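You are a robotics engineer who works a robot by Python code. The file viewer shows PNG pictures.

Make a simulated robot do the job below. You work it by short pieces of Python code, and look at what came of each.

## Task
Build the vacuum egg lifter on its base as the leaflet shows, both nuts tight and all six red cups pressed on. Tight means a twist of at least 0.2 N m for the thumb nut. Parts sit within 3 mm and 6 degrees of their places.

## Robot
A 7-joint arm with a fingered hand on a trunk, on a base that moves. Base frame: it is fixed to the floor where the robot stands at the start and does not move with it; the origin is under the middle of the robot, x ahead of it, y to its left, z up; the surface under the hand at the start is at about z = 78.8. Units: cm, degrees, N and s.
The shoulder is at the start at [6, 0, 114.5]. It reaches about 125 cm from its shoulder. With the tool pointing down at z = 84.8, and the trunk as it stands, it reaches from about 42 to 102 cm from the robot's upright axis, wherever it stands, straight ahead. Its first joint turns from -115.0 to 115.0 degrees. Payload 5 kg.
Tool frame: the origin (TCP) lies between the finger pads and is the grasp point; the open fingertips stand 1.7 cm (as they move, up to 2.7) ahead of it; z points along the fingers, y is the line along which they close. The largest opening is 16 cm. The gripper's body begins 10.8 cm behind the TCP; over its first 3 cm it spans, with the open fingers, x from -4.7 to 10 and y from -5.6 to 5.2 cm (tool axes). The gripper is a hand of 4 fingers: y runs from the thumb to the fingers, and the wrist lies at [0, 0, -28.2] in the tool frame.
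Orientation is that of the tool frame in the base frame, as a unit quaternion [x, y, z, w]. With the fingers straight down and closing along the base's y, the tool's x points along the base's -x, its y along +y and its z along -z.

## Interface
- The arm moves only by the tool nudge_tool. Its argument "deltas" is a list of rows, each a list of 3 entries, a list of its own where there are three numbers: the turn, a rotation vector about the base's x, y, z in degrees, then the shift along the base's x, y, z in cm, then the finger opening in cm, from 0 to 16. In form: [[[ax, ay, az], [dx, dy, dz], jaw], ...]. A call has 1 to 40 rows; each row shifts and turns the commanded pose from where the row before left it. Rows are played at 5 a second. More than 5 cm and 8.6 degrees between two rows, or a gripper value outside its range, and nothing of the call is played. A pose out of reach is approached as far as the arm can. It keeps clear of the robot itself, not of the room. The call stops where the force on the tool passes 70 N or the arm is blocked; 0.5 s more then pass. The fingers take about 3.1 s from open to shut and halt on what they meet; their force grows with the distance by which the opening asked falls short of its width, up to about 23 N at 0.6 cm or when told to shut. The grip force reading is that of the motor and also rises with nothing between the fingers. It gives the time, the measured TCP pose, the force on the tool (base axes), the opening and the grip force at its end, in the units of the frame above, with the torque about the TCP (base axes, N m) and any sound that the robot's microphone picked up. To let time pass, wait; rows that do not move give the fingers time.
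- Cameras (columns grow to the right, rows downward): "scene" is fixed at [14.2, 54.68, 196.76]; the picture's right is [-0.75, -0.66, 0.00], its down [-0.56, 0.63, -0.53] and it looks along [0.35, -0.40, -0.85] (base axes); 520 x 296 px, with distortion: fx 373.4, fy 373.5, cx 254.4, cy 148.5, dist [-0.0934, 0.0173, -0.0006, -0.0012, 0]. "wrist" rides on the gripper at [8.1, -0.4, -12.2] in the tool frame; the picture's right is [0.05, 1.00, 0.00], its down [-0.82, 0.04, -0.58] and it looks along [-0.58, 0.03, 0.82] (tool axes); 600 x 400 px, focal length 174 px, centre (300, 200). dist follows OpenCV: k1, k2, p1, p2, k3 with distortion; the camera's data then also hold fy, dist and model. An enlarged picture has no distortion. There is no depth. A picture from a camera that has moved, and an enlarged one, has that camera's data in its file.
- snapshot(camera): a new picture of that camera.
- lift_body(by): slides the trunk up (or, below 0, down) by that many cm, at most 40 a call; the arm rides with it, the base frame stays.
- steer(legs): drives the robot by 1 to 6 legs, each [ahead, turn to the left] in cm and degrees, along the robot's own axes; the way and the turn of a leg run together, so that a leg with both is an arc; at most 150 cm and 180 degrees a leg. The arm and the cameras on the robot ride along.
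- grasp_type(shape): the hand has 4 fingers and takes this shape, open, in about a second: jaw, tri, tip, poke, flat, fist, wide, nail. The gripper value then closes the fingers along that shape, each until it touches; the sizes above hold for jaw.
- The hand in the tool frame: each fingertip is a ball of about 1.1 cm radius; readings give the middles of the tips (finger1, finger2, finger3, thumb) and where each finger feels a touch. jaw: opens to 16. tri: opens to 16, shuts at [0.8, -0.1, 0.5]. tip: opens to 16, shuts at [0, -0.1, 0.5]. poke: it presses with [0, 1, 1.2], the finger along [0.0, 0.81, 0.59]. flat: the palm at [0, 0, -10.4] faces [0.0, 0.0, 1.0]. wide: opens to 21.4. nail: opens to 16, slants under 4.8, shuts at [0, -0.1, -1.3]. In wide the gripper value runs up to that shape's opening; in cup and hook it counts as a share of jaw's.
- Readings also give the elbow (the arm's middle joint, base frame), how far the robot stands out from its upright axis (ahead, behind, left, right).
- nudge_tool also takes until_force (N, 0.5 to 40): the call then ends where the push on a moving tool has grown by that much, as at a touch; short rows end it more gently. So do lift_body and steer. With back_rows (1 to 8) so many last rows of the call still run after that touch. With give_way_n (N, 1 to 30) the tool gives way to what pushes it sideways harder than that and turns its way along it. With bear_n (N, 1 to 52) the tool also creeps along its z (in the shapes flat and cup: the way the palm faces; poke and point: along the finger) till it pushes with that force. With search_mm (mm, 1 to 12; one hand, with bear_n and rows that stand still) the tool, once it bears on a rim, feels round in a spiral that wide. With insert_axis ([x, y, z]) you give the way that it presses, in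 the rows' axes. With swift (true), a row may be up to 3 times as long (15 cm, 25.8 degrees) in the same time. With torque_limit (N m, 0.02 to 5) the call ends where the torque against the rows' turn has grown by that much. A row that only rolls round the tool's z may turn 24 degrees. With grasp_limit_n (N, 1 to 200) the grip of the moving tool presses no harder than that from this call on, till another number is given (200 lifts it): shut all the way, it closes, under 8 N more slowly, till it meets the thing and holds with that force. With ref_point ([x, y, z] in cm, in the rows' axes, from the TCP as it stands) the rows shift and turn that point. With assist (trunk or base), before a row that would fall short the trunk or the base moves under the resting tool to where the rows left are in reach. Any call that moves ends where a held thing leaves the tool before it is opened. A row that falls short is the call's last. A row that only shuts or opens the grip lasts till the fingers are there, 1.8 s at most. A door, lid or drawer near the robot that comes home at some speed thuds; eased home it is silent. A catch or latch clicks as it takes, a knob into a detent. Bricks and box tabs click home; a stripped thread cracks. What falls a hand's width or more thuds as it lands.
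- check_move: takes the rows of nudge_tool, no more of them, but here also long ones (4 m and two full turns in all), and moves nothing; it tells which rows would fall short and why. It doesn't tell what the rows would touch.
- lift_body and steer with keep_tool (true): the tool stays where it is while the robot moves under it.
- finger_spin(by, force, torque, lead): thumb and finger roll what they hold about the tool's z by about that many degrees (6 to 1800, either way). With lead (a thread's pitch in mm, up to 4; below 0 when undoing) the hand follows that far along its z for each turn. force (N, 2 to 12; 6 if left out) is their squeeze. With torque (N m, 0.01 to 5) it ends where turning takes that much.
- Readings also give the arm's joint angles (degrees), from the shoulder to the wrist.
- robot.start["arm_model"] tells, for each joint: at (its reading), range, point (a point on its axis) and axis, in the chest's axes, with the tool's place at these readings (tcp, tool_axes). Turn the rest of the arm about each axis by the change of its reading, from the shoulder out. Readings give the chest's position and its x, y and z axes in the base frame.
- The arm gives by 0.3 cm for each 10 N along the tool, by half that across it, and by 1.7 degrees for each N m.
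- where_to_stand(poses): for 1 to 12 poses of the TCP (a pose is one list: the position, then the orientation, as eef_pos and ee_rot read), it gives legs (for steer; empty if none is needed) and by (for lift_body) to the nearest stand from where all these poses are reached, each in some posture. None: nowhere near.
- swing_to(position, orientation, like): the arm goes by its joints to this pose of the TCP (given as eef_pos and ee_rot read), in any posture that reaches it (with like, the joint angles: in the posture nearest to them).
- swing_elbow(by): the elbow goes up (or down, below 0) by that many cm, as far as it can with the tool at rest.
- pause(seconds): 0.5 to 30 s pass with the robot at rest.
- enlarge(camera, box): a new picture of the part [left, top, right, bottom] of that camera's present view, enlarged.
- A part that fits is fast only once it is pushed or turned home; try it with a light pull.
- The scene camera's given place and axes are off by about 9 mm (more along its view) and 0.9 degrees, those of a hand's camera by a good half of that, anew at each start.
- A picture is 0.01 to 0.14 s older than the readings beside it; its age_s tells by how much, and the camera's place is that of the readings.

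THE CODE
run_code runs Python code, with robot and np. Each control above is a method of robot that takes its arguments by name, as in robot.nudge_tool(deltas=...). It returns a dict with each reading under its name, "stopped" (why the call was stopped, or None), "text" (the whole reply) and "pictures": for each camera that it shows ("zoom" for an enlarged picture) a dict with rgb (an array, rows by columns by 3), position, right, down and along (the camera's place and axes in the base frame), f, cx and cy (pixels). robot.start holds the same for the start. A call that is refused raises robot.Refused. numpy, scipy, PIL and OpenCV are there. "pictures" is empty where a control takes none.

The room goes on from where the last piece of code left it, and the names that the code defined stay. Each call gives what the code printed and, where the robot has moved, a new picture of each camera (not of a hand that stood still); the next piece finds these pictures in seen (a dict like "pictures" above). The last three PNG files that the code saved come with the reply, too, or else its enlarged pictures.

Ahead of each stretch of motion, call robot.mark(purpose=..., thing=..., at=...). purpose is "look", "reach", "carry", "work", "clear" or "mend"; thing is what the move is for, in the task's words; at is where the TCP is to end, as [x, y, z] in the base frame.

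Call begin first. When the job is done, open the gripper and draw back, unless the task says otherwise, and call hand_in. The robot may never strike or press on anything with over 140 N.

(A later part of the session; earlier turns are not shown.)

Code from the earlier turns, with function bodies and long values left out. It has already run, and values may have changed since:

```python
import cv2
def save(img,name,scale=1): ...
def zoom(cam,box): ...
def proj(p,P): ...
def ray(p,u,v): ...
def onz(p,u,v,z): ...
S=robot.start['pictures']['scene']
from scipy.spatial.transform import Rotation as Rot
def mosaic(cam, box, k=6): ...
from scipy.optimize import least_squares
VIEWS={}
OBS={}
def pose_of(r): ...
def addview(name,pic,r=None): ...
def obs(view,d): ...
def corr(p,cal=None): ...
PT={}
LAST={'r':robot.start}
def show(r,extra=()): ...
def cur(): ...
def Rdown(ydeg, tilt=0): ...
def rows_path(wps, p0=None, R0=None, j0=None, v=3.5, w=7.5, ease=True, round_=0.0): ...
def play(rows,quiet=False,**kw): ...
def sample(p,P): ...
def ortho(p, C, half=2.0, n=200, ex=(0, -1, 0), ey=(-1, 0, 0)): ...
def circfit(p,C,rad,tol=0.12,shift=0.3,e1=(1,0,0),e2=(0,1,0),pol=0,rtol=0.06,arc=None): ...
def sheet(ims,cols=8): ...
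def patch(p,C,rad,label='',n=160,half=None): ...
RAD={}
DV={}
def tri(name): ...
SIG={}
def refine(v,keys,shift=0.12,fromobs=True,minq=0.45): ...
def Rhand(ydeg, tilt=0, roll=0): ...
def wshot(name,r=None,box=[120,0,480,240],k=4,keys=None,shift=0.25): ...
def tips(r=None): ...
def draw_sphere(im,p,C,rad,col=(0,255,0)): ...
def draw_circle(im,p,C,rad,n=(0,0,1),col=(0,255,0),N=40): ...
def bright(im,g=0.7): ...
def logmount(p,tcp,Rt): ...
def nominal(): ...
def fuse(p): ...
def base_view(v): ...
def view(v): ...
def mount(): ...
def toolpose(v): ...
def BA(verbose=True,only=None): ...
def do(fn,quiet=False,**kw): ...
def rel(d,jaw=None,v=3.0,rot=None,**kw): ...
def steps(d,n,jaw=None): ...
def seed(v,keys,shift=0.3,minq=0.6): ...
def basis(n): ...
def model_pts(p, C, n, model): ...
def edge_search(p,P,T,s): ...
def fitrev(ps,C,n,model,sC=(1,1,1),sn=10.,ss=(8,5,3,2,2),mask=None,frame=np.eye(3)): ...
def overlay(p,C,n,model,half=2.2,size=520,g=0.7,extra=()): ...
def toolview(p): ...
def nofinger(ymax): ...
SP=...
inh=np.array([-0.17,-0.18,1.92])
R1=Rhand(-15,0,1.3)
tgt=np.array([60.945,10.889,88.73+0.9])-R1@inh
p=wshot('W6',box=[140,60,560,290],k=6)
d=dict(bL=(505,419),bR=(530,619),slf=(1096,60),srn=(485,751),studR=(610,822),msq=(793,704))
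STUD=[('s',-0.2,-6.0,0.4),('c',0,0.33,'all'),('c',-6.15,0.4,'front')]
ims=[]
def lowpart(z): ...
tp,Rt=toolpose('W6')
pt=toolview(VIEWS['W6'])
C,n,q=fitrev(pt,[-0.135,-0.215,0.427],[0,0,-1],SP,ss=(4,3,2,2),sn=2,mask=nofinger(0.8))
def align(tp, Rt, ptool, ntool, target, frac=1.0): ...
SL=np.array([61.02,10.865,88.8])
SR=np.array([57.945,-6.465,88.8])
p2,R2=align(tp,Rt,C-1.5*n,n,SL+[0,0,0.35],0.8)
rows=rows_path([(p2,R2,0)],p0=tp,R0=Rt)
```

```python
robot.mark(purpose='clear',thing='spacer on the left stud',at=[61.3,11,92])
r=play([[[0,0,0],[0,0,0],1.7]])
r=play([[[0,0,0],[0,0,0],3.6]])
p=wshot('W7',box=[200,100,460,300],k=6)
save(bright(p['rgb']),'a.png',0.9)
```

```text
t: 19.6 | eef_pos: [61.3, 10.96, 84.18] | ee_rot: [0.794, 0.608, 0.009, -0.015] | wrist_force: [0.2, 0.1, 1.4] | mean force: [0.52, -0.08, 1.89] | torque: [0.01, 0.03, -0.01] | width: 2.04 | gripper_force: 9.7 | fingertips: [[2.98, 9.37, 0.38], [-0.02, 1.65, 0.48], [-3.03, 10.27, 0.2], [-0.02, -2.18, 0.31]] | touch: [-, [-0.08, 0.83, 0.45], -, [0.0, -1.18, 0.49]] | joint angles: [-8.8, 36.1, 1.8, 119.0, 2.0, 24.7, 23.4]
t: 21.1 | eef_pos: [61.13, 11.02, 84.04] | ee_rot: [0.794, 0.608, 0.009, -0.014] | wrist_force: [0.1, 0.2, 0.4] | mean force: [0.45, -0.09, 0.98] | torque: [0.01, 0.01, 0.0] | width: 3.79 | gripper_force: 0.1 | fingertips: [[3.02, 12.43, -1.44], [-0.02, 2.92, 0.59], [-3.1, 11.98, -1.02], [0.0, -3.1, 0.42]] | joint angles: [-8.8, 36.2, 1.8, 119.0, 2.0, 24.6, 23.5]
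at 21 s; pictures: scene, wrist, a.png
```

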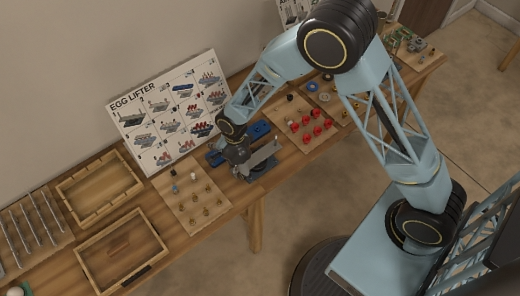

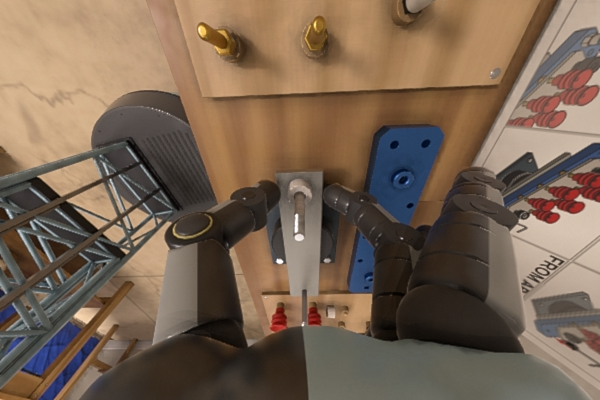

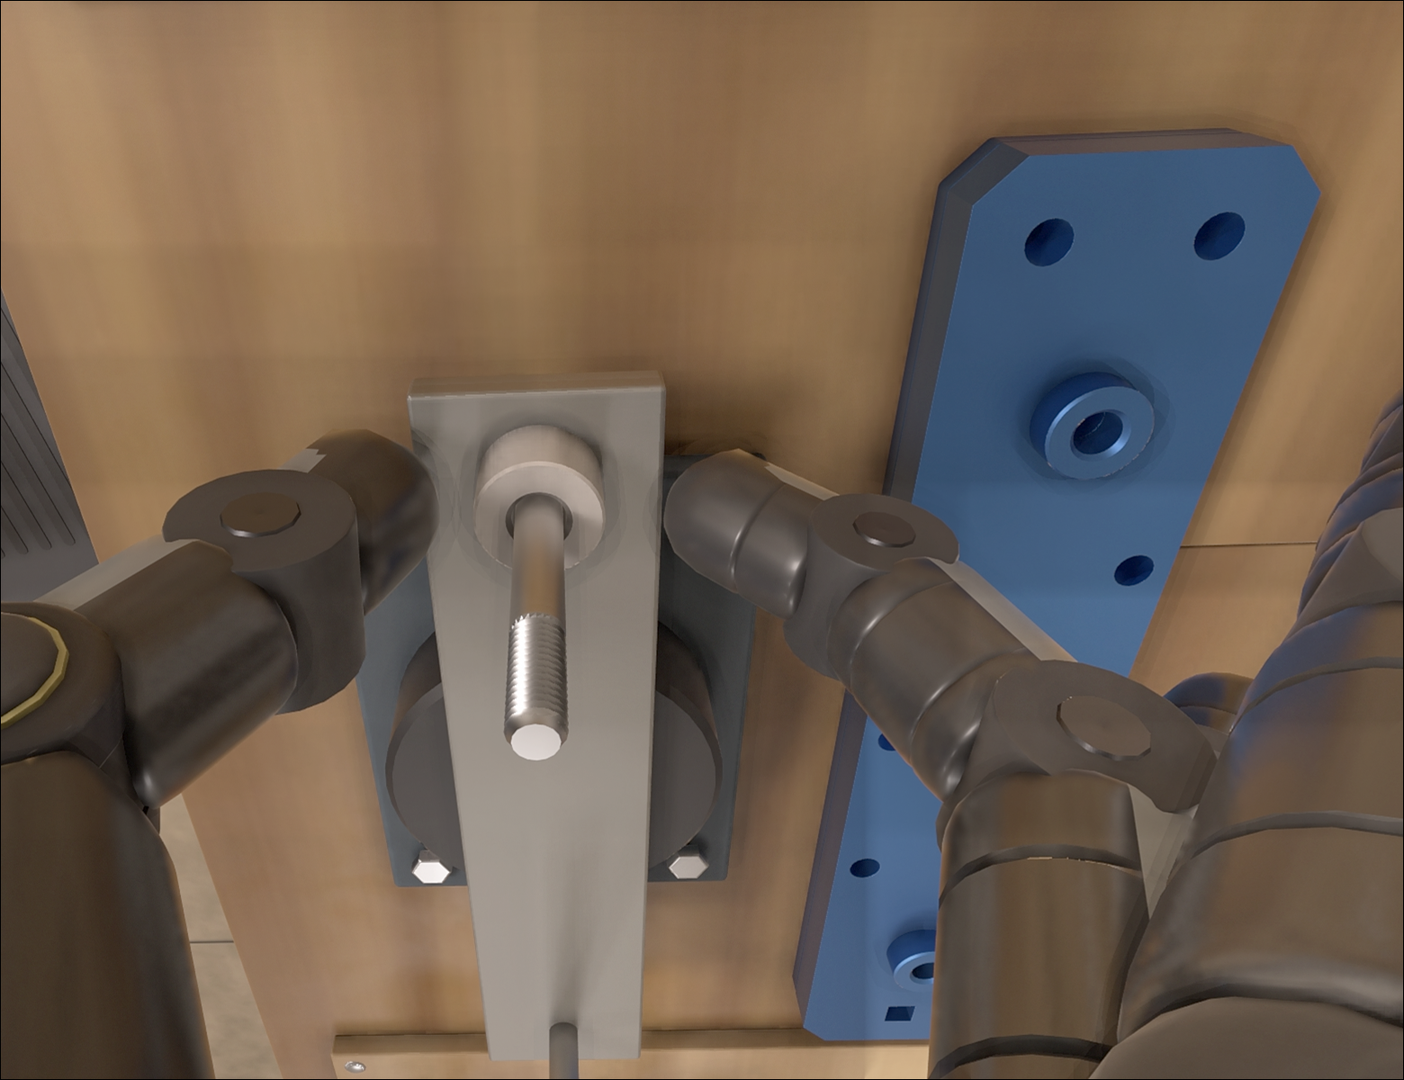

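```python
ims=seed('W7','m1 m5 mA mF mS'.split(),shift=0.3)
obs('W7',dict(studL=np.array((535,741))/.9,bR=np.array((431,870))/.9,srn=np.array((355,1066))/.9,msq=np.array((899,1013))/.9))
for k in ('bR','srn','msq'): SIG[k,'W7']=2
BA(only='studL studR mA mB'.split())
def onplane(p,u,v,n,d):
    r_=ray(p,u,v);n=np.array(n,float);return p['position']+r_*(d-p['position']@n)/(r_@n)
pt=toolview(VIEWS['W6'])
for nm,uv,x in (('th1',(440,502),1.5),('th2',(235,608),1.9),('f1',(779,508),1.2),('f2',(932,636),1.4),('i1',(1123,402),4.2),('i2',(1215,525),4.4)):
    print(nm,onplane(pt,uv[0]/.62,uv[1]/.62,[1,0,0],x))
pt=toolview(VIEWS['W7'])
for nm,uv,x in (('th1',(260,513),1.5),('f1',(884,528),1.2),('f2',(1103,725),1.4)):
    print(nm,onplane(pt,uv[0]/.9,uv[1]/.9,[1,0,0],x))
# lying spacer
SPL=[('c',0,0.53,'all'),('c',-0.08,1.1,'all'),('c',-1.42,1.1,'front'),('s',-0.1,-1.4,1.1)]
c=onz(view('W2'),367/.9,631/.9,79.9);print(c)
n0=np.array([np.cos(np.radians(-20)),np.sin(np.radians(-20)),0])
C,n,q=fitrev([view(v) for v in ('W2','W5')],c+0.75*n0,n0,SPL,sC=(.5,.5,.05),ss=(8,5,3,2,2));print(C,n,q,np.degrees(np.arctan2(n[1],n[0])))
SP2=(C-0.75*n,n)
ims=[overlay(view(v),C,n,SPL,2.2) for v in ('W2','W5','W1','W0','S0')]
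save(sheet(ims,3),'a.png')
```

```text
{'scene': array([-0.041, -0.341,  1.394,  0.592,  0.17 , -0.059]), 'wrist': array([-0.206, -0.137, -0.521,  0.425,  0.068,  0.262])} mount [  8.486  -0.636 -12.579] sd [0.059 0.066 0.075]
{'bolt': 79.402, 'boss': 80.607, 'cup': 82.613, 'g': 82.051, 'man': 79.908, 'plate': 80.71, 'stem': 83.557, 'stud': 88.751, 'tray': 78.854}
{'W2': array([ 0.005,  0.022,  0.006, -0.003,  0.094,  0.013]), 'W5': array([ 0.031,  0.04 , -0.084,  0.031, -0.001,  0.043]), 'W6': array([-0.017, -0.013, -0.028,  0.003,  0.005, -0.09 ]), 'W7': array([ 0.006,  0.011,  0.025, -0.018,  0.038, -0.016])}
studL [61.015 10.858 88.751] S0:1.0 W0:0.9 W7:0.0
studR [57.941 -6.469 88.751] S0:1.1 W6:0.7
mB [68.494 -8.696 80.607] W1:0.1 S0:0.2
mA [71.551  8.641 80.607] S0:0.3 W6:0.4 W7:0.3
large: []
th1 [ 1.5   -3.253 -2.098]
th2 [ 1.9   -5.471 -5.647]
f1 [ 1.2    3.614 -1.392]
f2 [ 1.4    5.095 -5.247]
i1 [ 4.2    8.847 -2.194]
i2 [ 4.4    7.01  -6.314]
th1 [ 1.5   -3.963 -2.154]
f1 [ 1.2    4.709 -1.488]
f2 [ 1.4    5.802 -5.482]
[ 60.617 -19.098  79.9  ]
[ 61.33  -19.414  79.858] [ 0.913 -0.391 -0.115] 0.5898876404494382 -23.190012916010986
at 21 s; pictures: a.png
```

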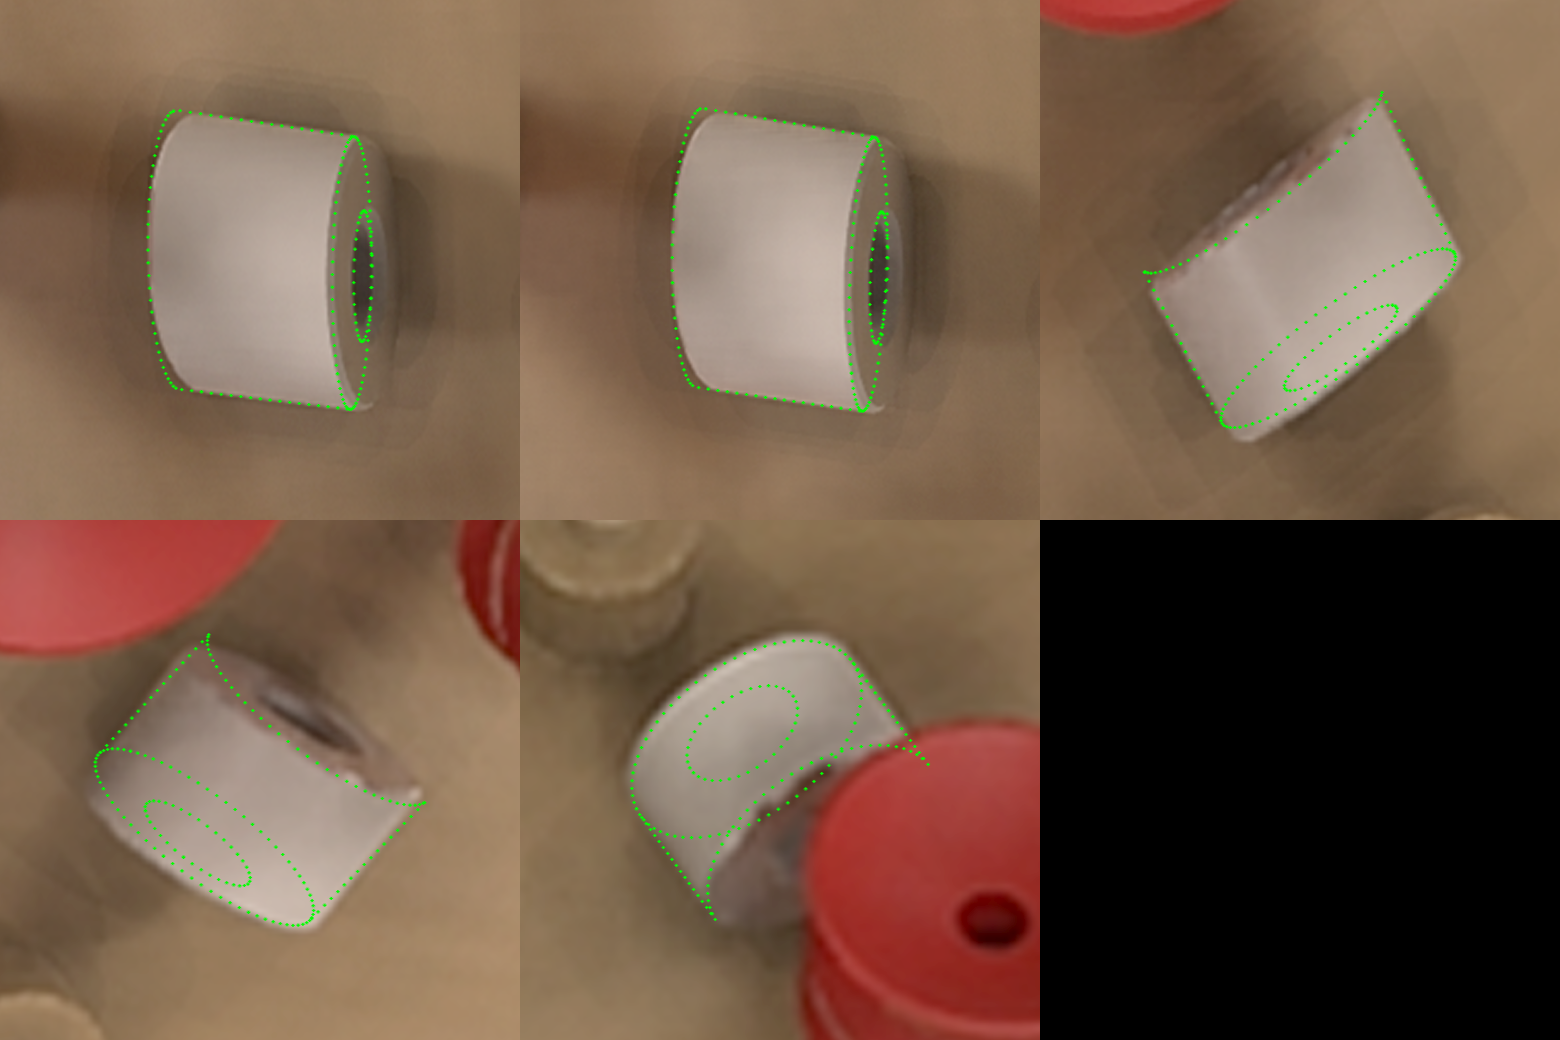

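```python
C,n,q=fitrev([view(v) for v in ('W2','W5')],[61.42,-19.45,79.9],[0.92,-0.39,0],SPL,sC=(.5,.5,.02),sn=0.15,ss=(4,3,2,2));print(C,n,q,np.degrees(np.arctan2(n[1],n[0])))
SP2=(C-0.75*n,n);print(SP2)
def sideview(p,C,z0,z1,half=2.5,ppc=100):
    # picture of the upright plane through C that faces the camera, with a cm grid
    d=p['position']-np.array(C);d[2]=0;d/=np.linalg.norm(d);ex=np.cross([0,0,1.],d)
    im=bright(ortho(p,[C[0],C[1],(z0+z1)/2],(half,(z1-z0)/2),int(2*half*ppc),ex=ex,ey=(0,0,-1))).copy()
    for z in np.arange(np.ceil(z0*2)/2,z1,0.5):
        y=int((z1-z)*ppc);cv2.line(im,(0,y),(25,y),(0,255,0),1);cv2.line(im,(int(half*ppc)-4,y),(int(half*ppc)+4,y),(0,255,0),1);cv2.putText(im,f'{z:.1f}',(27,y+4),0,0.4,(255,255,0),1)
    for x in np.arange(-np.floor(half*2)/2,half,0.5):
        u=int((x+half)*ppc);cv2.line(im,(u,0),(u,14 if abs(x%1)<.1 else 7),(0,255,0),1)
    return im
ims=[sideview(view('W6'),PT['c4'],77,86,2.5,80),sideview(view('W0'),PT['t4'],77,86,2.5,80),sideview(view('W0'),PT['sil'],77,86,2.5,80),sideview(view('W0'),PT['fit'],77,86,2.5,80)]
save(sheet(ims,4),'a.png')
s0=view('S0')
print('leaflet bottom',onz(s0,604,357,78.3),onz(s0,50,702,78.3))
print('box',onz(s0,916,162,78.3),onz(s0,757,45,78.3))
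print('table edge',onz(s0,755,781,78.3),onz(s0,1300,385,78.3),'wall',onz(s0,520,110,78.3))
print('bar',[onz(s0,*uv,82.35).round(2) for uv in ((533,656),(577,703),(846,518))])
print('baseplate',[onz(s0,*uv,79.1).round(2) for uv in ((654,730),(829,605))])
print('ltray',[onz(s0,*uv,78.8).round(2) for uv in ((68,717),(312,566),(559,868),(307,1046))])
print('rtray',[onz(s0,*uv,78.8).round(2) for uv in ((723,306),(917,186),(1180,422),(984,564))])
print('man',[onz(s0,*uv,79.9).round(2) for uv in ((393,581),(395,568),(433,630),(452,629),(779,411),(779,399),(738,358),(724,357))])
print('plate',[onz(s0,*uv,80.7).round(2) for uv in ((581,232),(584,219),(619,270),(637,269),(850,141),(851,130),(807,90),(794,91))])
for c in ('c1','c2'):
    for v in ('W2','W1','S0'):
        print(c,v,circfit(view(v),PT[c]+[0,0,0.8],1.6,shift=0.3,rtol=0.15))
```

```text
[ 61.419 -19.439  79.898] [ 0.929 -0.369 -0.004] 0.6957746478873239 -21.649123035457333
(array([ 60.722, -19.162,  79.901]), array([ 0.929, -0.369, -0.004]))
leaflet bottom [77.296 -9.036 78.3  ] [84.673 32.417 78.3  ]
box [ 72.446 -36.576  78.3  ] [ 88.38  -37.788  78.3  ]
table edge [49.351  8.092 78.3  ] [ 41.169 -38.083  78.3  ] wall [ 96.975 -21.42   78.3  ]
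bar [array([63.31, 12.19, 82.35]), array([59.22, 12.76, 82.35]), array([55.61, -7.67, 82.35])]
baseplate [array([55.81,  9.85, 79.1 ]), array([53.51, -3.78, 79.1 ])]
ltray [array([82.78, 32.45, 78.8 ]), array([79.62, 15.41, 78.8 ]), array([54.05, 20.01, 78.8 ]), array([57.16, 36.91, 78.8 ])]
rtray [array([ 73.93, -17.3 ,  78.8 ]), array([ 70.76, -34.47,  78.8 ]), array([ 45.28, -29.92,  78.8 ]), array([ 48.24, -12.69,  78.8 ])]
man [array([74.48, 13.2 , 79.9 ]), array([75.06, 12.45, 79.9 ]), array([70.16, 14.02, 79.9 ]), array([69.34, 13.2 , 79.9 ]), array([ 64.98, -12.52,  79.9 ]), array([ 65.6 , -13.25,  79.9 ]), array([ 69.78, -14.  ,  79.9 ]), array([ 70.53, -13.45,  79.9 ])]
plate [array([ 84.4 , -14.54,  80.7 ]), array([ 85.04, -15.52,  80.7 ]), array([ 80.23, -13.81,  80.7 ]), array([ 79.38, -14.68,  80.7 ]), array([ 75.95, -33.18,  80.7 ]), array([ 76.55, -34.03,  80.7 ]), array([ 81.33, -34.92,  80.7 ]), array([ 81.96, -34.22,  80.7 ])]
c1 W2 (array([ 57.65 , -17.568,  83.413]), np.float64(1.527323944914998), np.float64(0.6111111111111112))
c1 W1 (array([ 57.564, -17.552,  83.413]), np.float64(1.5295984756966903), np.float64(0.7555555555555555))
c1 S0 (array([ 57.478, -17.477,  83.413]), np.float64(1.5355856014574494), np.float64(0.7333333333333333))
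c2 W2 (array([ 56.698, -22.918,  83.413]), np.float64(1.5201718446330448), np.float64(0.7111111111111111))
c2 W1 (array([ 56.599, -22.974,  83.413]), np.float64(1.5341034721457425), np.float64(0.8))
c2 S0 (array([ 56.526, -22.869,  83.413]), np.float64(1.537361385534346), np.float64(0.8))
at 21 s; pictures: a.png
```

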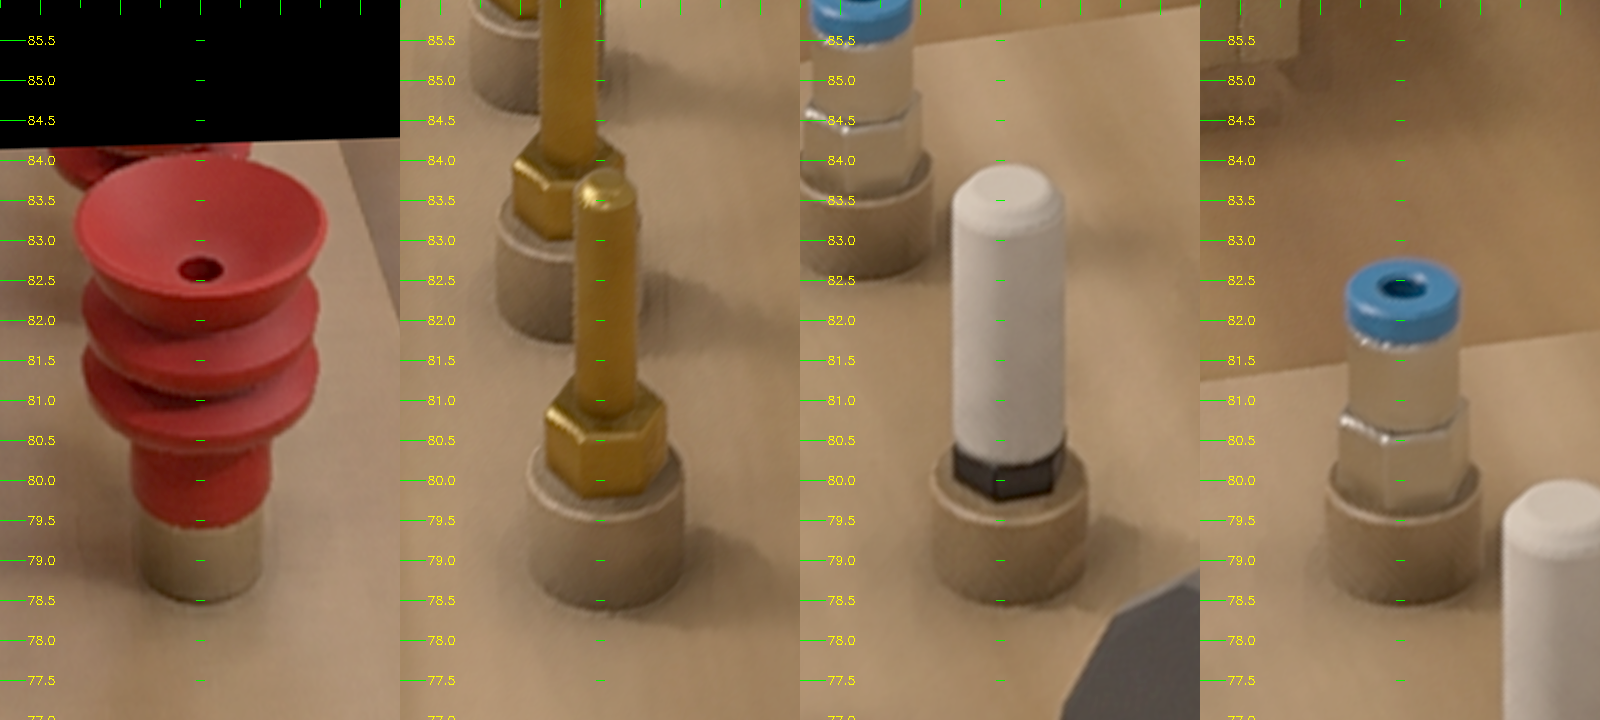

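```python
TA=-10.08
EX=np.array([np.cos(np.radians(TA)),np.sin(np.radians(TA)),0]);EY=np.array([-EX[1],EX[0],0]);EZ=np.array([0,0,1.])
RT=np.stack([EX,EY,EZ],1)
sc=corr(dict(S,cam='scene'))
top=onplane(sc,213.5,48.5,EY,np.array([77.296,-9.036,78.3])@EY);print('leaflet top',top)
WORLD={}
def cyl(name,xy,r_,z0,z1): WORLD[name]=('cyl',np.array(xy[:2],float),r_,z0,z1)
def box(name,c,h,R=RT): WORLD[name]=('box',np.array(c,float),np.array(h,float),R)
def box2(name,a,b,z0,z1):
    a=np.array([a[0],a[1],z0]);b=np.array([b[0],b[1],z1]);box(name,(a+b)/2,np.abs((b-a)@RT)/2)
def sdf(o,P):
    if o[0]=='cyl':
        d=np.stack([np.linalg.norm(P[:,:2]-o[1],axis=1)-o[2],np.abs(P[:,2]-(o[3]+o[4])/2)-(o[4]-o[3])/2],1)
    else: d=np.abs((P-o[1])@o[3])-o[2]
    return np.linalg.norm(np.maximum(d,0),axis=1)+np.minimum(d.max(1),0)
e0=np.array([49.35,8.09,0])
box('table',e0+EX*26+[0,0,76.3],[26,130,2])
box('wall',e0+EX*57+[0,0,120],[5,130,100])
box2('ltray',(82.78,32.45),(54.05,20.01),78.3,78.8);box2('rtray',(73.93,-17.3),(45.28,-29.92),78.3,78.8)
box2('otray',(70.5,-36.5),(40,-59),78.3,78.8)
box2('obox',(72.45,-36.58),(88,-90),78.3,88)
box2('baseplate',(53.51,-3.78),(65.45,8.17),78.3,79.5)
BC=(SL+SR)/2
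cyl('pedestal',BC,3.8,78.3,81.8);box('bar',[BC[0],BC[1],82.05],[2.08,10.4,0.3])
cyl('studL',SL,.4,82,88.8);cyl('studR',SR,.4,82,88.8);cyl('spL',SL,1.1,82.3,83.8)
MC=(PT['mA']+PT['mB'])/2
box('man',[MC[0],MC[1],79.1],[3.0,13.9,0.8]);cyl('bossA',PT['mA'],1.1,79,80.6);cyl('bossB',PT['mB'],1.1,79,80.6)
PC=(PT['pA']+PT['pB'])/2
box('plate',[PC[0],PC[1],80.45],[3.2,10.4,0.27]);box('platetray',[PC[0],PC[1],78.55],[4.2,11.3,0.25])
for k in 'c1 c2 c3 c4 c5 c6'.split(): cyl(k,PT[k],1.55,80.9,83.25);cyl(k+'n',PT[k],.87,78.8,81)
for k in 't1 t2 t3 t4 t5 t6'.split(): cyl(k,PT[k],.38,80,83.75);cyl(k+'s',PT[k],1.0,78.8,80.2)
cyl('sil',PT['sil'],.7,78.8,83.65);cyl('fit',PT['fit'],.8,78.8,82.45)
for k in ('pg1','pg2','pg3'): cyl(k,PT[k],.75,78.8,79.8);cyl(k+'p',PT[k],.33,78.8,80.25)
cyl('nut1',PT['nut1'],1.3,78.8,82.05)
for k in ('o1','o2','o3'): cyl(k,PT[k],2.3,78.8,80.5)
for k in ('g1','g2','g3','g4'): cyl(k,PT[k],1.15,78.8,82.1)
cyl('oknob',onz(s0,1254,190,82),1.5,78.8,82.2)
b0=np.array([77.296,-9.036,78.3]);u=top-b0;Lh=np.linalg.norm(u);u/=Lh
box('leaflet',b0+EY*21.05+u*Lh/2,[0.2,21.05,Lh/2],np.stack([np.cross(EY,u),EY,u],1))
cyl('leafback',b0+EX*9+EY*3,3,78.3,82)
def caps(a,b,ra,rb,n=4):
    t=np.linspace(0,1,n)[:,None];return np.hstack([np.array(a)*(1-t)+np.array(b)*t,ra*(1-t)+rb*t])
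def hand(w,idle='both'):
    H={}
    tt=[0,-(w/2+1.2),0.42];t1=[0,tt[1]-0.95,-2.1];t2=[0,-5.5-(w-2)*0.27,-5.65]
    H['thumbtip']=caps(tt,t1,1.32,1.4)
    H['thumb']=np.vstack([[[s,t1[1],t1[2],1.25] for s in (-.45,.45)],caps(t1,t2,1.35,1.5),[[s,t2[1],t2[2],1.5] for s in (-.6,.6)],caps(t2,[0,-4,-10.5],1.6,1.7)])
    ft=[0,w/2+0.8,0.52];f1=[0,ft[1]+1.85,-1.45];f2=[0,5.1+(w-2)*0.4,-5.3]
    H['fingertip']=caps(ft,f1,1.08,1.2);H['finger']=np.vstack([caps(f1,f2,1.3,1.45),caps(f2,[0,3.7,-10.4],1.5,1.5)])
    for s,nm in ((3,'idle1'),(-3,'idle3')):
        L=[]
        if idle in('both','open'): L+=[caps([s,12.4,-1.45],[s,10.8,-3.8],1.1,1.25),caps([s,10.8,-3.8],[s,7.8,-7],1.25,1.45),caps([s,7.8,-7],[s,3.7,-10.4],1.45,1.5)]
        if idle in('both','down'): L+=[caps([s,9.3,.45],[s,8.85,-2.2],1.1,1.25),caps([s,8.85,-2.2],[s,7,-6.3],1.25,1.45),caps([s,11,-.3],[s,10,-3],1.1,1.25)]
        H[nm]=np.vstack(L)
    H['palm']=np.array([[x,y,z,1.5] for x in (-3.4,0,3.4) for y in (-4.2,0,4.2) for z in (-12,-15)])
    H['cam']=np.array([[x,y,z,1.0] for x in (7.2,9.2) for y in (-1.4,0.6) for z in (-11.8,-14.5)])
    H['wrist']=np.vstack([caps([0,0,-18],[0,0,-23],4.2,4.5,3),caps([0,0,-25],[0,0,-29],5.5,6.5,2)])
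    return H
def clear(p,R,w,idle='both',skip=(),top=5,H=None):
    out=[];H=H or hand(w,idle)
    names=list(H);A=np.vstack([H[k] for k in names]);own=np.concatenate([[i]*len(H[k]) for i,k in enumerate(names)])
    P=np.array(p)+A[:,:3]@R.T
    for k,o in WORLD.items():
        if k in skip: continue
        d=sdf(o,P)-A[:,3]
        if d.min()>3: continue
        for i,nm in enumerate(names):
            if (nm,k) in skip: continue
            m=d[own==i].min()
            if m<3: out.append((round(float(m),2),nm,k))
    return sorted(out)[:top]
def pathclear(rows,p0,R0,idle='open',skip=(),held=None):
    p=np.array(p0,float);R=R0;worst={}
    for i,(rv,d,j) in enumerate(rows):
        for h in (0,1):
            p=p+np.array(d)/2;R=Rot.from_rotvec(np.radians(rv)/2).as_matrix()@R
            H=hand(max(j,held[0]) if held else j,idle)
            if held: H['held']=np.array(held[1],float)
            for m,a,b in clear(p,R,j,idle,skip,H=H):
                if m<worst.get((a,b),(9,))[0]: worst[a,b]=(m,i)
    return sorted([(v[0],k,v[1]) for k,v in worst.items()])[:6]
c2=SP2[0]
for tilt in (0,10,20):
  for roll in (0,5,10):
    R=Rot.from_rotvec(np.radians(-roll)*Rdown(68.35)[:,0]).as_matrix()@Rdown(68.35,tilt)
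    # thumb ball just over the tray
    p=c2-R@np.array([0,-0.2,0.45]);zt=(p+R@np.array([0,-2.8,0.42]))[2];p=p+[0,0,80.15-zt]
    print(tilt,roll,round(p[2],2),R[2,1].round(2),clear(p,R,3.2,skip=[('thumbtip','rtray')]))
```

```text
leaflet top [ 91.922 -11.636 104.264]
0 0 80.57 0.0 [(-0.88, 'idle3', 'man'), (-0.66, 'idle3', 'bossB'), (-0.26, 'thumb', 'c2'), (-0.04, 'thumbtip', 'c2'), (0.17, 'fingertip', 'rtray')]
0 5 80.81 0.09 [(-0.38, 'thumb', 'c2'), (-0.15, 'thumbtip', 'c2'), (0.17, 'idle3', 'man'), (0.44, 'idle3', 'bossB'), (0.53, 'thumbtip', 'table')]
0 10 81.05 0.17 [(-0.48, 'thumb', 'c2'), (-0.22, 'thumbtip', 'c2'), (0.53, 'thumbtip', 'table'), (0.81, 'thumb', 'c2n'), (0.81, 'thumbtip', 'c2n')]
10 0 80.56 0.0 [(-1.4, 'idle3', 'man'), (-0.78, 'idle3', 'bossB'), (0.11, 'thumb', 'c2'), (0.17, 'fingertip', 'rtray'), (0.2, 'idle3', 'table')]
10 5 80.81 0.09 [(-0.34, 'idle3', 'man'), (-0.08, 'idle3', 'bossB'), (0.0, 'thumb', 'c2'), (0.25, 'thumbtip', 'c2'), (0.53, 'thumbtip', 'table')]
10 10 81.04 0.17 [(-0.08, 'thumb', 'c2'), (0.19, 'thumbtip', 'c2'), (0.53, 'thumbtip', 'table'), (0.71, 'idle3', 'man'), (0.93, 'idle1', 'bar')]
20 0 80.54 0.0 [(-1.9, 'idle3', 'man'), (-0.82, 'idle3', 'bossB'), (-0.3, 'idle3', 'table'), (0.18, 'fingertip', 'rtray'), (0.5, 'thumb', 'c2')]
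20 5 80.79 0.09 [(-0.85, 'idle3', 'man'), (-0.57, 'idle3', 'bossB'), (0.41, 'thumb', 'c2'), (0.53, 'thumbtip', 'table'), (0.58, 'thumbtip', 'c2')]
20 10 81.02 0.17 [(0.21, 'idle3', 'man'), (0.34, 'thumb', 'c2'), (0.53, 'thumbtip', 'table'), (0.54, 'thumbtip', 'c2'), (0.56, 'idle3', 'bossB')]
at 21 s; pictures: none, as the robot has not moved
```

```python
def Rlean(yaw,tilt,roll): return Rot.from_rotvec(np.radians(-roll)*Rdown(yaw)[:,0]).as_matrix()@Rdown(yaw,tilt)
ax=SP2[1]*[1,1,0];ax/=np.linalg.norm(ax)
for tilt,roll,yaw in ((22,8,68.35),(25,9,68.35),(22,9,71),(18,9,72)):
    R=Rlean(yaw,tilt,roll)
    p=c2+0.1*ax-R@np.array([0,-0.2,0.45]);zt=(p+R@np.array([0,-2.8,0.42]))[2];p=p+[0,0,80.12-zt]
    print(tilt,roll,yaw,p,clear(p,R,3.2,skip=[('thumbtip','rtray'),('thumbtip','table')],top=6));print('   open',clear(p,R,3.2,'open',skip=[('thumbtip','rtray'),('thumbtip','table')]))
for yaw in (70,80,90,100,110,120):
    R=Rdown(yaw,-68)
    for z in (86,84.5,83.4):
        p=np.array([SR[0],SR[1],z])-R@np.array([0,-0.2,0.6])
        print(yaw,z,clear(p,R,2.1,skip=[('thumbtip','studR'),('fingertip','studR'),('thumbtip','bar'),('fingertip','bar')],top=3))
tp,Rt=toolpose('W7')
for yaw in (80,100,115):
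    rows=rows_path([([58,-6.5,91],Rdown(yaw,-68),3.0),([58,-6.5,84],None,3.0)],p0=tp,R0=Rt,v=8,w=20,ease=False)
    print(yaw,robot.check_move(deltas=rows)['text'])
```

```text
22 8 68.35 [ 61.023 -19.131  80.895] [(-0.34, 'idle3', 'man'), (-0.05, 'idle3', 'bossB'), (0.54, 'thumb', 'c2'), (0.67, 'thumbtip', 'c2'), (0.87, 'fingertip', 'rtray'), (1.22, 'idle1', 'bar')]
   open [(0.54, 'thumb', 'c2'), (0.67, 'thumbtip', 'c2'), (0.87, 'fingertip', 'rtray'), (1.14, 'idle3', 'bossB'), (1.35, 'thumbtip', 'c2n')]
25 9 68.35 [ 61.041 -19.145  80.934] [(-0.27, 'idle3', 'man'), (0.03, 'idle3', 'bossB'), (0.65, 'thumb', 'c2'), (0.7, 'thumbtip', 'c2'), (0.96, 'fingertip', 'rtray'), (1.33, 'idle3', 'table')]
   open [(0.65, 'thumb', 'c2'), (0.7, 'thumbtip', 'c2'), (0.96, 'fingertip', 'rtray'), (1.22, 'idle3', 'bossB'), (1.38, 'thumbtip', 'c2n')]
22 9 71 [ 61.017 -19.129  80.943] [(-0.12, 'idle3', 'man'), (0.2, 'idle3', 'bossB'), (0.71, 'thumb', 'c2'), (0.79, 'thumbtip', 'c2'), (0.93, 'idle1', 'bar'), (0.96, 'fingertip', 'rtray')]
   open [(0.71, 'thumb', 'c2'), (0.79, 'thumbtip', 'c2'), (0.96, 'fingertip', 'rtray'), (1.4, 'idle3', 'bossB'), (1.46, 'fingertip', 'table')]
18 9 72 [ 60.987 -19.118  80.953] [(0.07, 'idle3', 'man'), (0.42, 'idle3', 'bossB'), (0.6, 'thumb', 'c2'), (0.67, 'idle1', 'bar'), (0.79, 'thumbtip', 'c2'), (0.96, 'fingertip', 'rtray')]
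   open [(0.6, 'thumb', 'c2'), (0.79, 'thumbtip', 'c2'), (0.96, 'fingertip', 'rtray'), (1.46, 'fingertip', 'table'), (1.47, 'thumbtip', 'c2n')]
70 86 [(-0.18, 'idle1', 'bar'), (0.37, 'idle1', 'pedestal'), (2.15, 'thumb', 'studR')]
70 84.5 [(-1.39, 'idle1', 'bar'), (-1.13, 'idle1', 'pedestal'), (1.17, 'idle1', 'baseplate')]
70 83.4 [(-2.23, 'idle1', 'pedestal'), (-1.16, 'idle1', 'bar'), (0.07, 'idle1', 'baseplate')]
80 86 [(-0.18, 'idle1', 'bar'), (0.37, 'idle1', 'pedestal'), (2.15, 'thumb', 'studR')]
80 84.5 [(-1.21, 'idle1', 'bar'), (-1.13, 'idle1', 'pedestal'), (1.17, 'idle1', 'baseplate')]
80 83.4 [(-2.23, 'idle1', 'pedestal'), (-0.41, 'idle1', 'bar'), (0.07, 'idle1', 'baseplate')]
90 86 [(0.14, 'idle1', 'bar'), (0.37, 'idle1', 'pedestal'), (2.15, 'thumb', 'studR')]
90 84.5 [(-1.13, 'idle1', 'pedestal'), (-0.28, 'idle1', 'bar'), (1.17, 'idle1', 'baseplate')]
90 83.4 [(-1.98, 'idle1', 'pedestal'), (0.07, 'idle1', 'baseplate'), (0.25, 'idle1', 'bar')]
100 86 [(0.51, 'idle1', 'pedestal'), (1.44, 'idle1', 'bar'), (2.15, 'thumb', 'studR')]
100 84.5 [(-0.44, 'idle1', 'pedestal'), (1.17, 'idle1', 'baseplate'), (1.26, 'idle1', 'bar')]
100 83.4 [(-0.44, 'idle1', 'pedestal'), (0.07, 'idle1', 'baseplate'), (0.8, 'finger', 'bar')]
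110 86 [(1.53, 'idle1', 'pedestal'), (2.15, 'thumb', 'studR'), (2.64, 'finger', 'studR')]
110 84.5 [(1.08, 'idle1', 'pedestal'), (1.39, 'idle1', 'baseplate'), (1.66, 'cam', 'table')]
110 83.4 [(0.45, 'idle1', 'baseplate'), (0.79, 'cam', 'table'), (1.07, 'finger', 'bar')]
120 86 [(2.15, 'thumb', 'studR'), (2.64, 'finger', 'studR'), (2.7, 'cam', 'c4')]
120 84.5 [(1.32, 'cam', 'table'), (1.44, 'palm', 'c4'), (1.93, 'cam', 'rtray')]
120 83.4 [(0.22, 'cam', 'table'), (0.41, 'palm', 'c4'), (1.27, 'idle1', 'table')]
80 would fall short: row 5, 6, 7 (row 5: joint 4 at its end (1 is at the shoulder); short by 2.6 cm and 15.0 degrees; the last pose is in reach with the trunk moved by 5.0 cm; with assist the robot looks for a place from which the rows are in reach)
fingertips at the last pose, as now bent (base frame): [[57.8, 6.2, 81.6], [59.1, -3.7, 83.7], [60.3, 5.3, 87.0], [57.9, -9.6, 83.8]]
100 would fall short: row 5, 6, 7, 8 (row 5: joint 4 at its end (1 is at the shoulder); short by 2.5 cm and 16.0 degrees; the last pose is in reach with the trunk moved by 5.0 cm; with assist the robot looks for a place from which the rows are in reach)
fingertips at the last pose, as now bent (base frame): [[53.5, 5.4, 81.7], [58.0, -3.5, 83.8], [56.1, 5.4, 87.1], [58.9, -9.4, 83.9]]
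115 would fall short: row 4, 5, 6, 7, 8 (row 4: joint 4 at its end (1 is at the shoulder); short by 0.6 cm and 4.0 degrees; another posture of the arm reaches the last pose; with assist the robot looks for a place from which the rows are in reach)
fingertips at the last pose, as now bent (base frame): [[50.6, 3.7, 81.7], [57.3, -3.6, 83.8], [53.2, 4.5, 87.1], [59.7, -9.1, 83.9]]
at 21 s; pictures: scene, wrist
```

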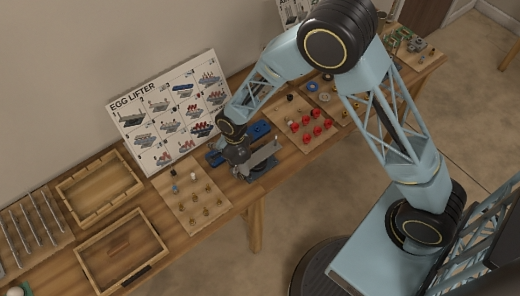

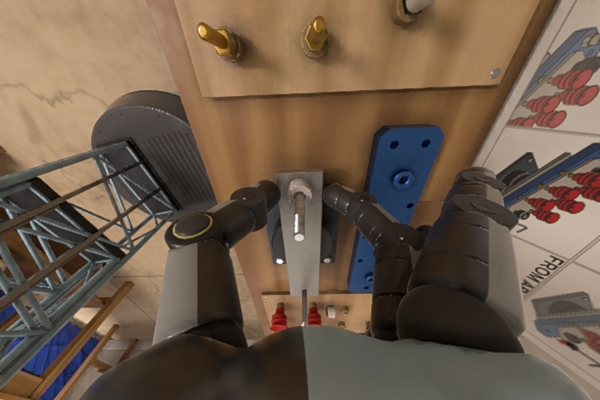

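```python
r=do('lift_body',by=10)
tp,Rt=cur()
Rp=Rlean(71,22,9);pp=np.array([61.017,-19.129,80.943])
pre=pp+[0.8,-0.3,4.0]
for yaw in (100,110):
    wps=[([61.5,-12,95],Rlean(60,15,9),3.2),(pre,Rp,3.2),(pp,None,3.2),(pp+[0,0,12],None,3.2),([58,-6.5,91],Rdown(yaw,-68),3.0),([58,-6.5,84],None,3.0)]
    rows=rows_path(wps,p0=tp,R0=Rt,v=6,w=12,ease=False)
    print(yaw,len(rows),robot.check_move(deltas=rows)['text'])
rows=rows_path([([62.5,-3,95],Rlean(35,10,6),3.3),([62.5,-17.5,92.5],Rp,3.2),(pre,Rp,3.2)],round_=0.5)
print(len(rows),pathclear(rows,tp,Rt))
```

```text
t: 22.9 | eef_pos: [61.27, 10.92, 93.95] | ee_rot: [0.794, 0.608, 0.009, -0.014] | wrist_force: [0.5, 0.6, -0.5] | torque: [-0.01, -0.04, 0.02] | width: 3.72 | gripper_force: 0.0 | fingertips: [[2.99, 12.15, -1.26], [-0.02, 2.92, 0.59], [-2.97, 12.52, -1.5], [0.0, -3.1, 0.42]] | joint angles: [-8.2, 36.3, 2.5, 119.0, 0.9, 24.6, 24.4]
100 21 every row is in reach
fingertips at the last pose, as now bent (base frame): [[53.5, 5.2, 81.8], [58.0, -3.5, 83.9], [55.5, 5.8, 87.5], [58.8, -9.4, 84.0]]
110 21 every row is in reach
fingertips at the last pose, as now bent (base frame): [[51.6, 4.1, 81.8], [57.5, -3.6, 83.9], [53.4, 5.2, 87.4], [59.4, -9.3, 84.0]]
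16 [(1.62, ('thumbtip', 'c2'), 15), (2.66, ('fingertip', 'c1'), 15), (2.7, ('thumbtip', 'c1'), 15), (2.98, ('thumb', 'c2'), 15)]
at 23 s; pictures: scene, wrist
```

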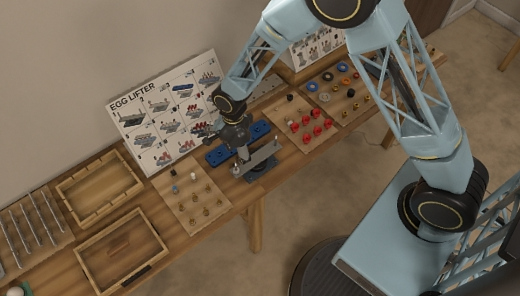

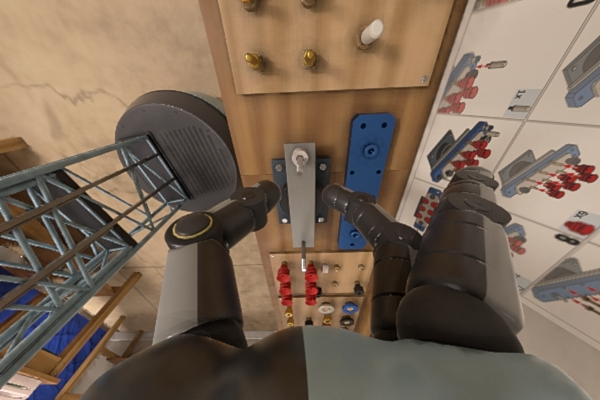

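```python
def hidden(p,P,tp,Rt,w,rad=0.5):
    H=hand(w,'both');A=np.vstack([H[k] for k in H if k not in('cam','wrist')]);Cw=tp+A[:,:3]@Rt.T
    d=P-p['position'];L=np.linalg.norm(d);d=d/L;t=np.clip((Cw-p['position'])@d,0,L)
    dist=np.linalg.norm(Cw-p['position']-t[:,None]*d,axis=1)
    return bool((dist<A[:,3]+0.15+rad*t/L).any())
LIVE=set('pA p1 p2 p3 pB p4 p5 p6 c1 c2 c3 c4 c5 c6 o1 o3 m1 m2 m3 m4 m5 m6 mF mS mA mB'.split())
for k in 'm1 m2 m3 m4 m5 m6'.split(): RAD[k]=(0.41,1)
RAD['mA']=RAD['mB']=(0.47,1)
def resect(v):
    ks=[k for k in OBS if v in OBS[k] and k in PT];q0=corr(base_view(v))
    P=np.array([PT[k] for k in ks]);UV=np.array([OBS[k][v] for k in ks]);sg=np.array([SIG.get((k,v),1.) for k in ks])
    f=lambda x:np.concatenate([((proj(corr(q0,x),P)-UV)/np.maximum(sg,0.7)[:,None]).ravel(),x/np.array([.06]*3+[.09]*3)])
    s=least_squares(f,np.zeros(6),loss='cauchy',f_scale=1.5,x_scale=0.05);DV[v]=s.x
    return dict(zip(ks,np.linalg.norm(proj(corr(q0,s.x),P)-UV,axis=1)))
def locate(v,keys=None,w=None,save_to=None):
    w=LAST['r']['width'] if w is None else w
    DV.pop(v,None);ims=[]
    for it,sh in enumerate((0.3,0.08)):
        p=view(v);tp,Rt=toolpose(v)
        ks=[k for k in (keys or LIVE) if k in PT and (PT[k]-p['position'])@p['along']>3 and not hidden(p,PT[k],tp,Rt,w) and abs(ray(p,*proj(p,PT[k])[0])[2])>0.45]
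        ims=seed(v,sorted(ks),shift=sh,minq=0.78)
        if not any(v in OBS[k] for k in OBS): print('no features');return toolpose(v)
        e=resect(v)
    bad=[k for k in e if e[k]>2.5]
    for k in bad: OBS[k].pop(v)
    if bad and len(bad)<len(e): e=resect(v)
    print(v,'n',len(e),'rms %.2f'%np.sqrt(np.mean(np.square(list(e.values())))),'dropped',bad,'DV',DV[v],'tcp',toolpose(v)[0])
    if save_to and ims: save(sheet(ims,10),save_to)
    return toolpose(v)
p=wshot('W8',box=[200,0,440,330],k=6)
tp,Rt=locate('W8')
robot.mark(purpose='reach',thing='lying spacer',at=pp.tolist())
rows=rows_path([([62.5,-3,95],Rlean(35,10,6),3.3),([62.5,-17.5,92.5],Rp,3.2),(pre,Rp,3.2)],p0=tp,R0=Rt,round_=0.5)
r=play(rows)
p=wshot('W9',box=[120,60,480,290],k=6)
tp,Rt=locate('W9',save_to='b.png')
save(bright(p['rgb']),'a.png',0.7)
```

```text
W8 n 10 rms 0.23 dropped [] DV [-0.024 -0.036  0.004  0.049 -0.004 -0.072] tcp [61.271 10.951 94.001]
t: 26.5 | eef_pos: [61.82, -19.62, 84.99] | ee_rot: [0.146, 0.967, 0.11, -0.177] | wrist_force: [-0.3, -0.5, 0.3] | torque: [0.02, -0.02, 0.03] | width: 3.24 | gripper_force: 0.0 | fingertips: [[3.08, 12.2, -1.18], [-0.08, 2.69, 0.6], [-3.04, 12.29, -1.39], [-0.01, -2.91, 0.43]] | joint angles: [44.4, 61.0, 30.7, 95.0, -23.9, 55.2, -77.1]
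W9 n 6 rms 0.24 dropped [] DV [-0.014 -0.055  0.014  0.04  -0.034  0.017] tcp [ 61.752 -19.665  85.077]
at 26 s; pictures: scene, wrist, b.png, a.png
```

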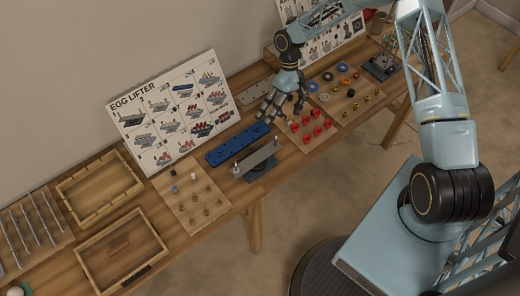

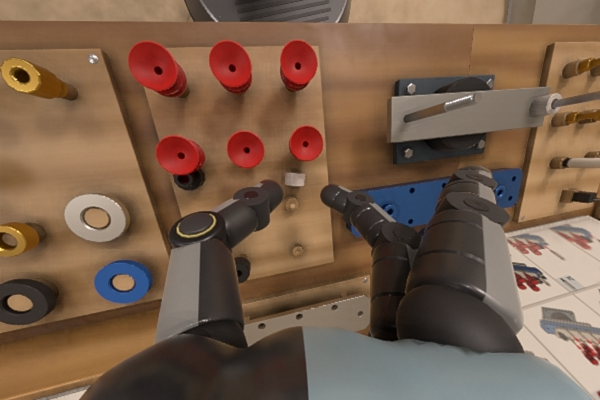

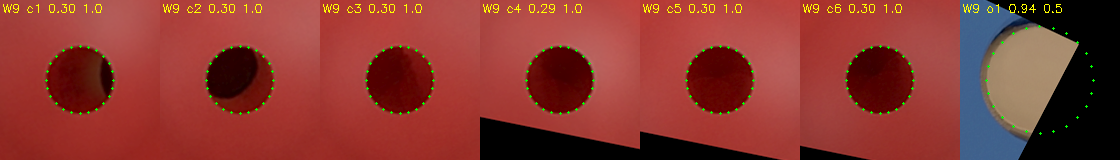

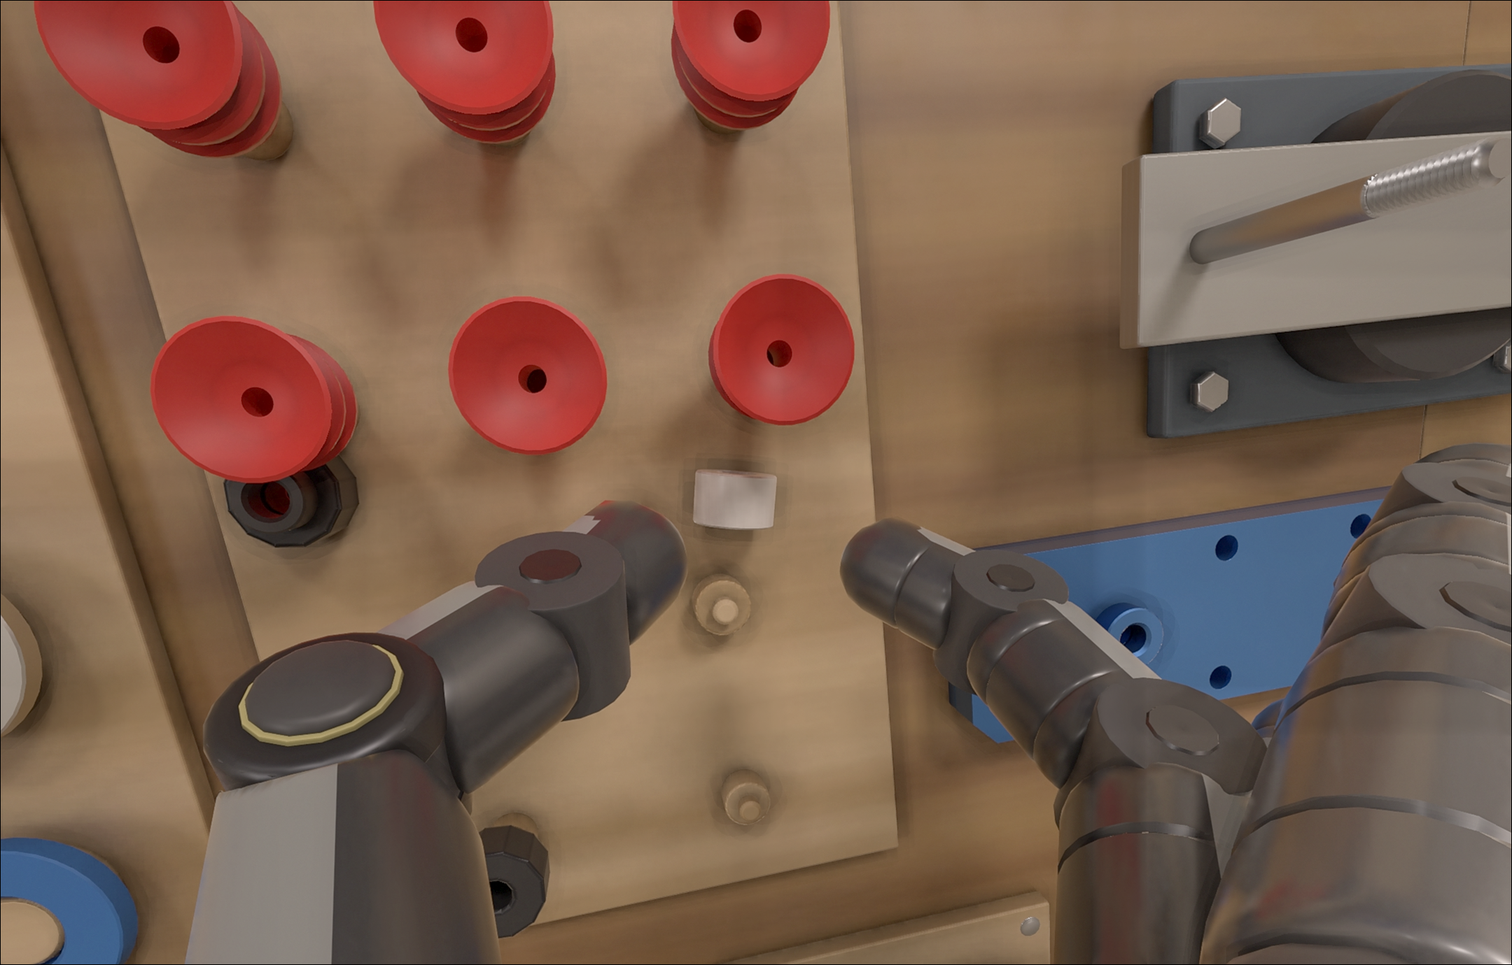

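```python
ims=seed('W9',['mB','m3','m6'],shift=0.15,minq=0.75)
BA(only=['studL','studR','mB','c1'])
tp,Rt=toolpose('W9')
SPL2=[('c',-0.08,1.1,'front'),('c',-1.42,1.1,'front'),('s',-0.1,-1.4,1.1)]
C,n,q=fitrev([view(v) for v in ('W2','W5','W9')],SP2[0]+0.75*SP2[1],SP2[1],SPL2,sC=(.5,.5,.05),sn=0.5,ss=(4,3,2,2));print(C-0.75*n,n,q)
c2=C-0.75*n;c2[2]=79.9
pp=c2+0.08*ax-Rp@np.array([0,-0.1,0.45]);zt=(pp+Rp@np.array([0,-2.8,0.42]))[2];pp=pp+[0,0,80.15-zt];print(pp)
rows=rows_path([(pp+[0.3,-0.1,1.6],Rp,3.2),(pp+[0,0,0.45],Rp,3.2)],p0=tp,R0=Rt,v=1.5)
print(pathclear(rows,tp,Rt))
r=play(rows+steps([0,0,-0.6],4),until_force=2.0)
p=wshot('W10',box=[200,110,400,240],k=6)
save(bright(p['rgb']),'a.png',1.0)
```

```text
{'scene': array([-0.054, -0.394,  1.418,  0.574,  0.169, -0.038]), 'wrist': array([-0.189, -0.148, -0.508,  0.451,  0.044,  0.27 ])} mount [  8.488  -0.62  -12.562] sd [0.046 0.052 0.07 ]
{'bolt': 79.397, 'boss': 80.614, 'cup': 82.609, 'g': 82.042, 'man': 79.908, 'plate': 80.699, 'stem': 83.551, 'stud': 88.745, 'tray': 78.848}
{'W6': array([-0.003, -0.002, -0.033, -0.01 ,  0.015, -0.077]), 'W7': array([ 0.021,  0.021,  0.018, -0.03 ,  0.05 ,  0.   ]), 'W8': array([-0.011, -0.026, -0.005,  0.031,  0.007, -0.061]), 'W9': array([-0.011, -0.033,  0.028,  0.041, -0.062,  0.011])}
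c1 [ 57.527 -17.536  82.608] W0:0.2 W1:0.0 W2:0.0 W5:0.1 W8:0.1 W9:0.1
studL [61.042 10.853 88.744] S0:1.0 W0:0.9 W7:0.1
studR [57.96  -6.473 88.745] S0:1.1 W6:0.5
mB [68.506 -8.697 80.613] W1:0.1 S0:0.2
large: []
[ 60.766 -19.161  79.928] [ 0.937 -0.35   0.013] 0.8486842105263158
[ 61.01  -19.214  80.973]
[(0.48, ('thumbtip', 'rtray'), 4), (0.7, ('thumb', 'c2'), 4), (0.77, ('thumbtip', 'c2'), 4), (0.98, ('thumbtip', 'table'), 4), (1.44, ('fingertip', 'rtray'), 4), (1.5, ('thumbtip', 'c2n'), 4)]
t: 29.1 | eef_pos: [61.01, -18.95, 81.37] | ee_rot: [0.146, 0.968, 0.105, -0.174] | wrist_force: [-0.2, -1.1, 0.7] | torque: [-0.02, 0.02, 0.01] | width: 3.24 | gripper_force: 0.1 | fingertips: [[3.08, 12.2, -1.18], [-0.08, 2.69, 0.6], [-2.9, 12.5, -1.43], [-0.01, -2.91, 0.43]] | touch: [-, -, -, [-0.86, -3.18, 1.87]] | joint angles: [43.4, 63.4, 29.1, 95.6, -25.2, 51.5, -76.3] | stopped in row 8: the force on the tool changed by as much as was asked; the commanded pose now lies on the row's line, as far along as the tool got
at 29 s; pictures: scene, wrist, a.png
```

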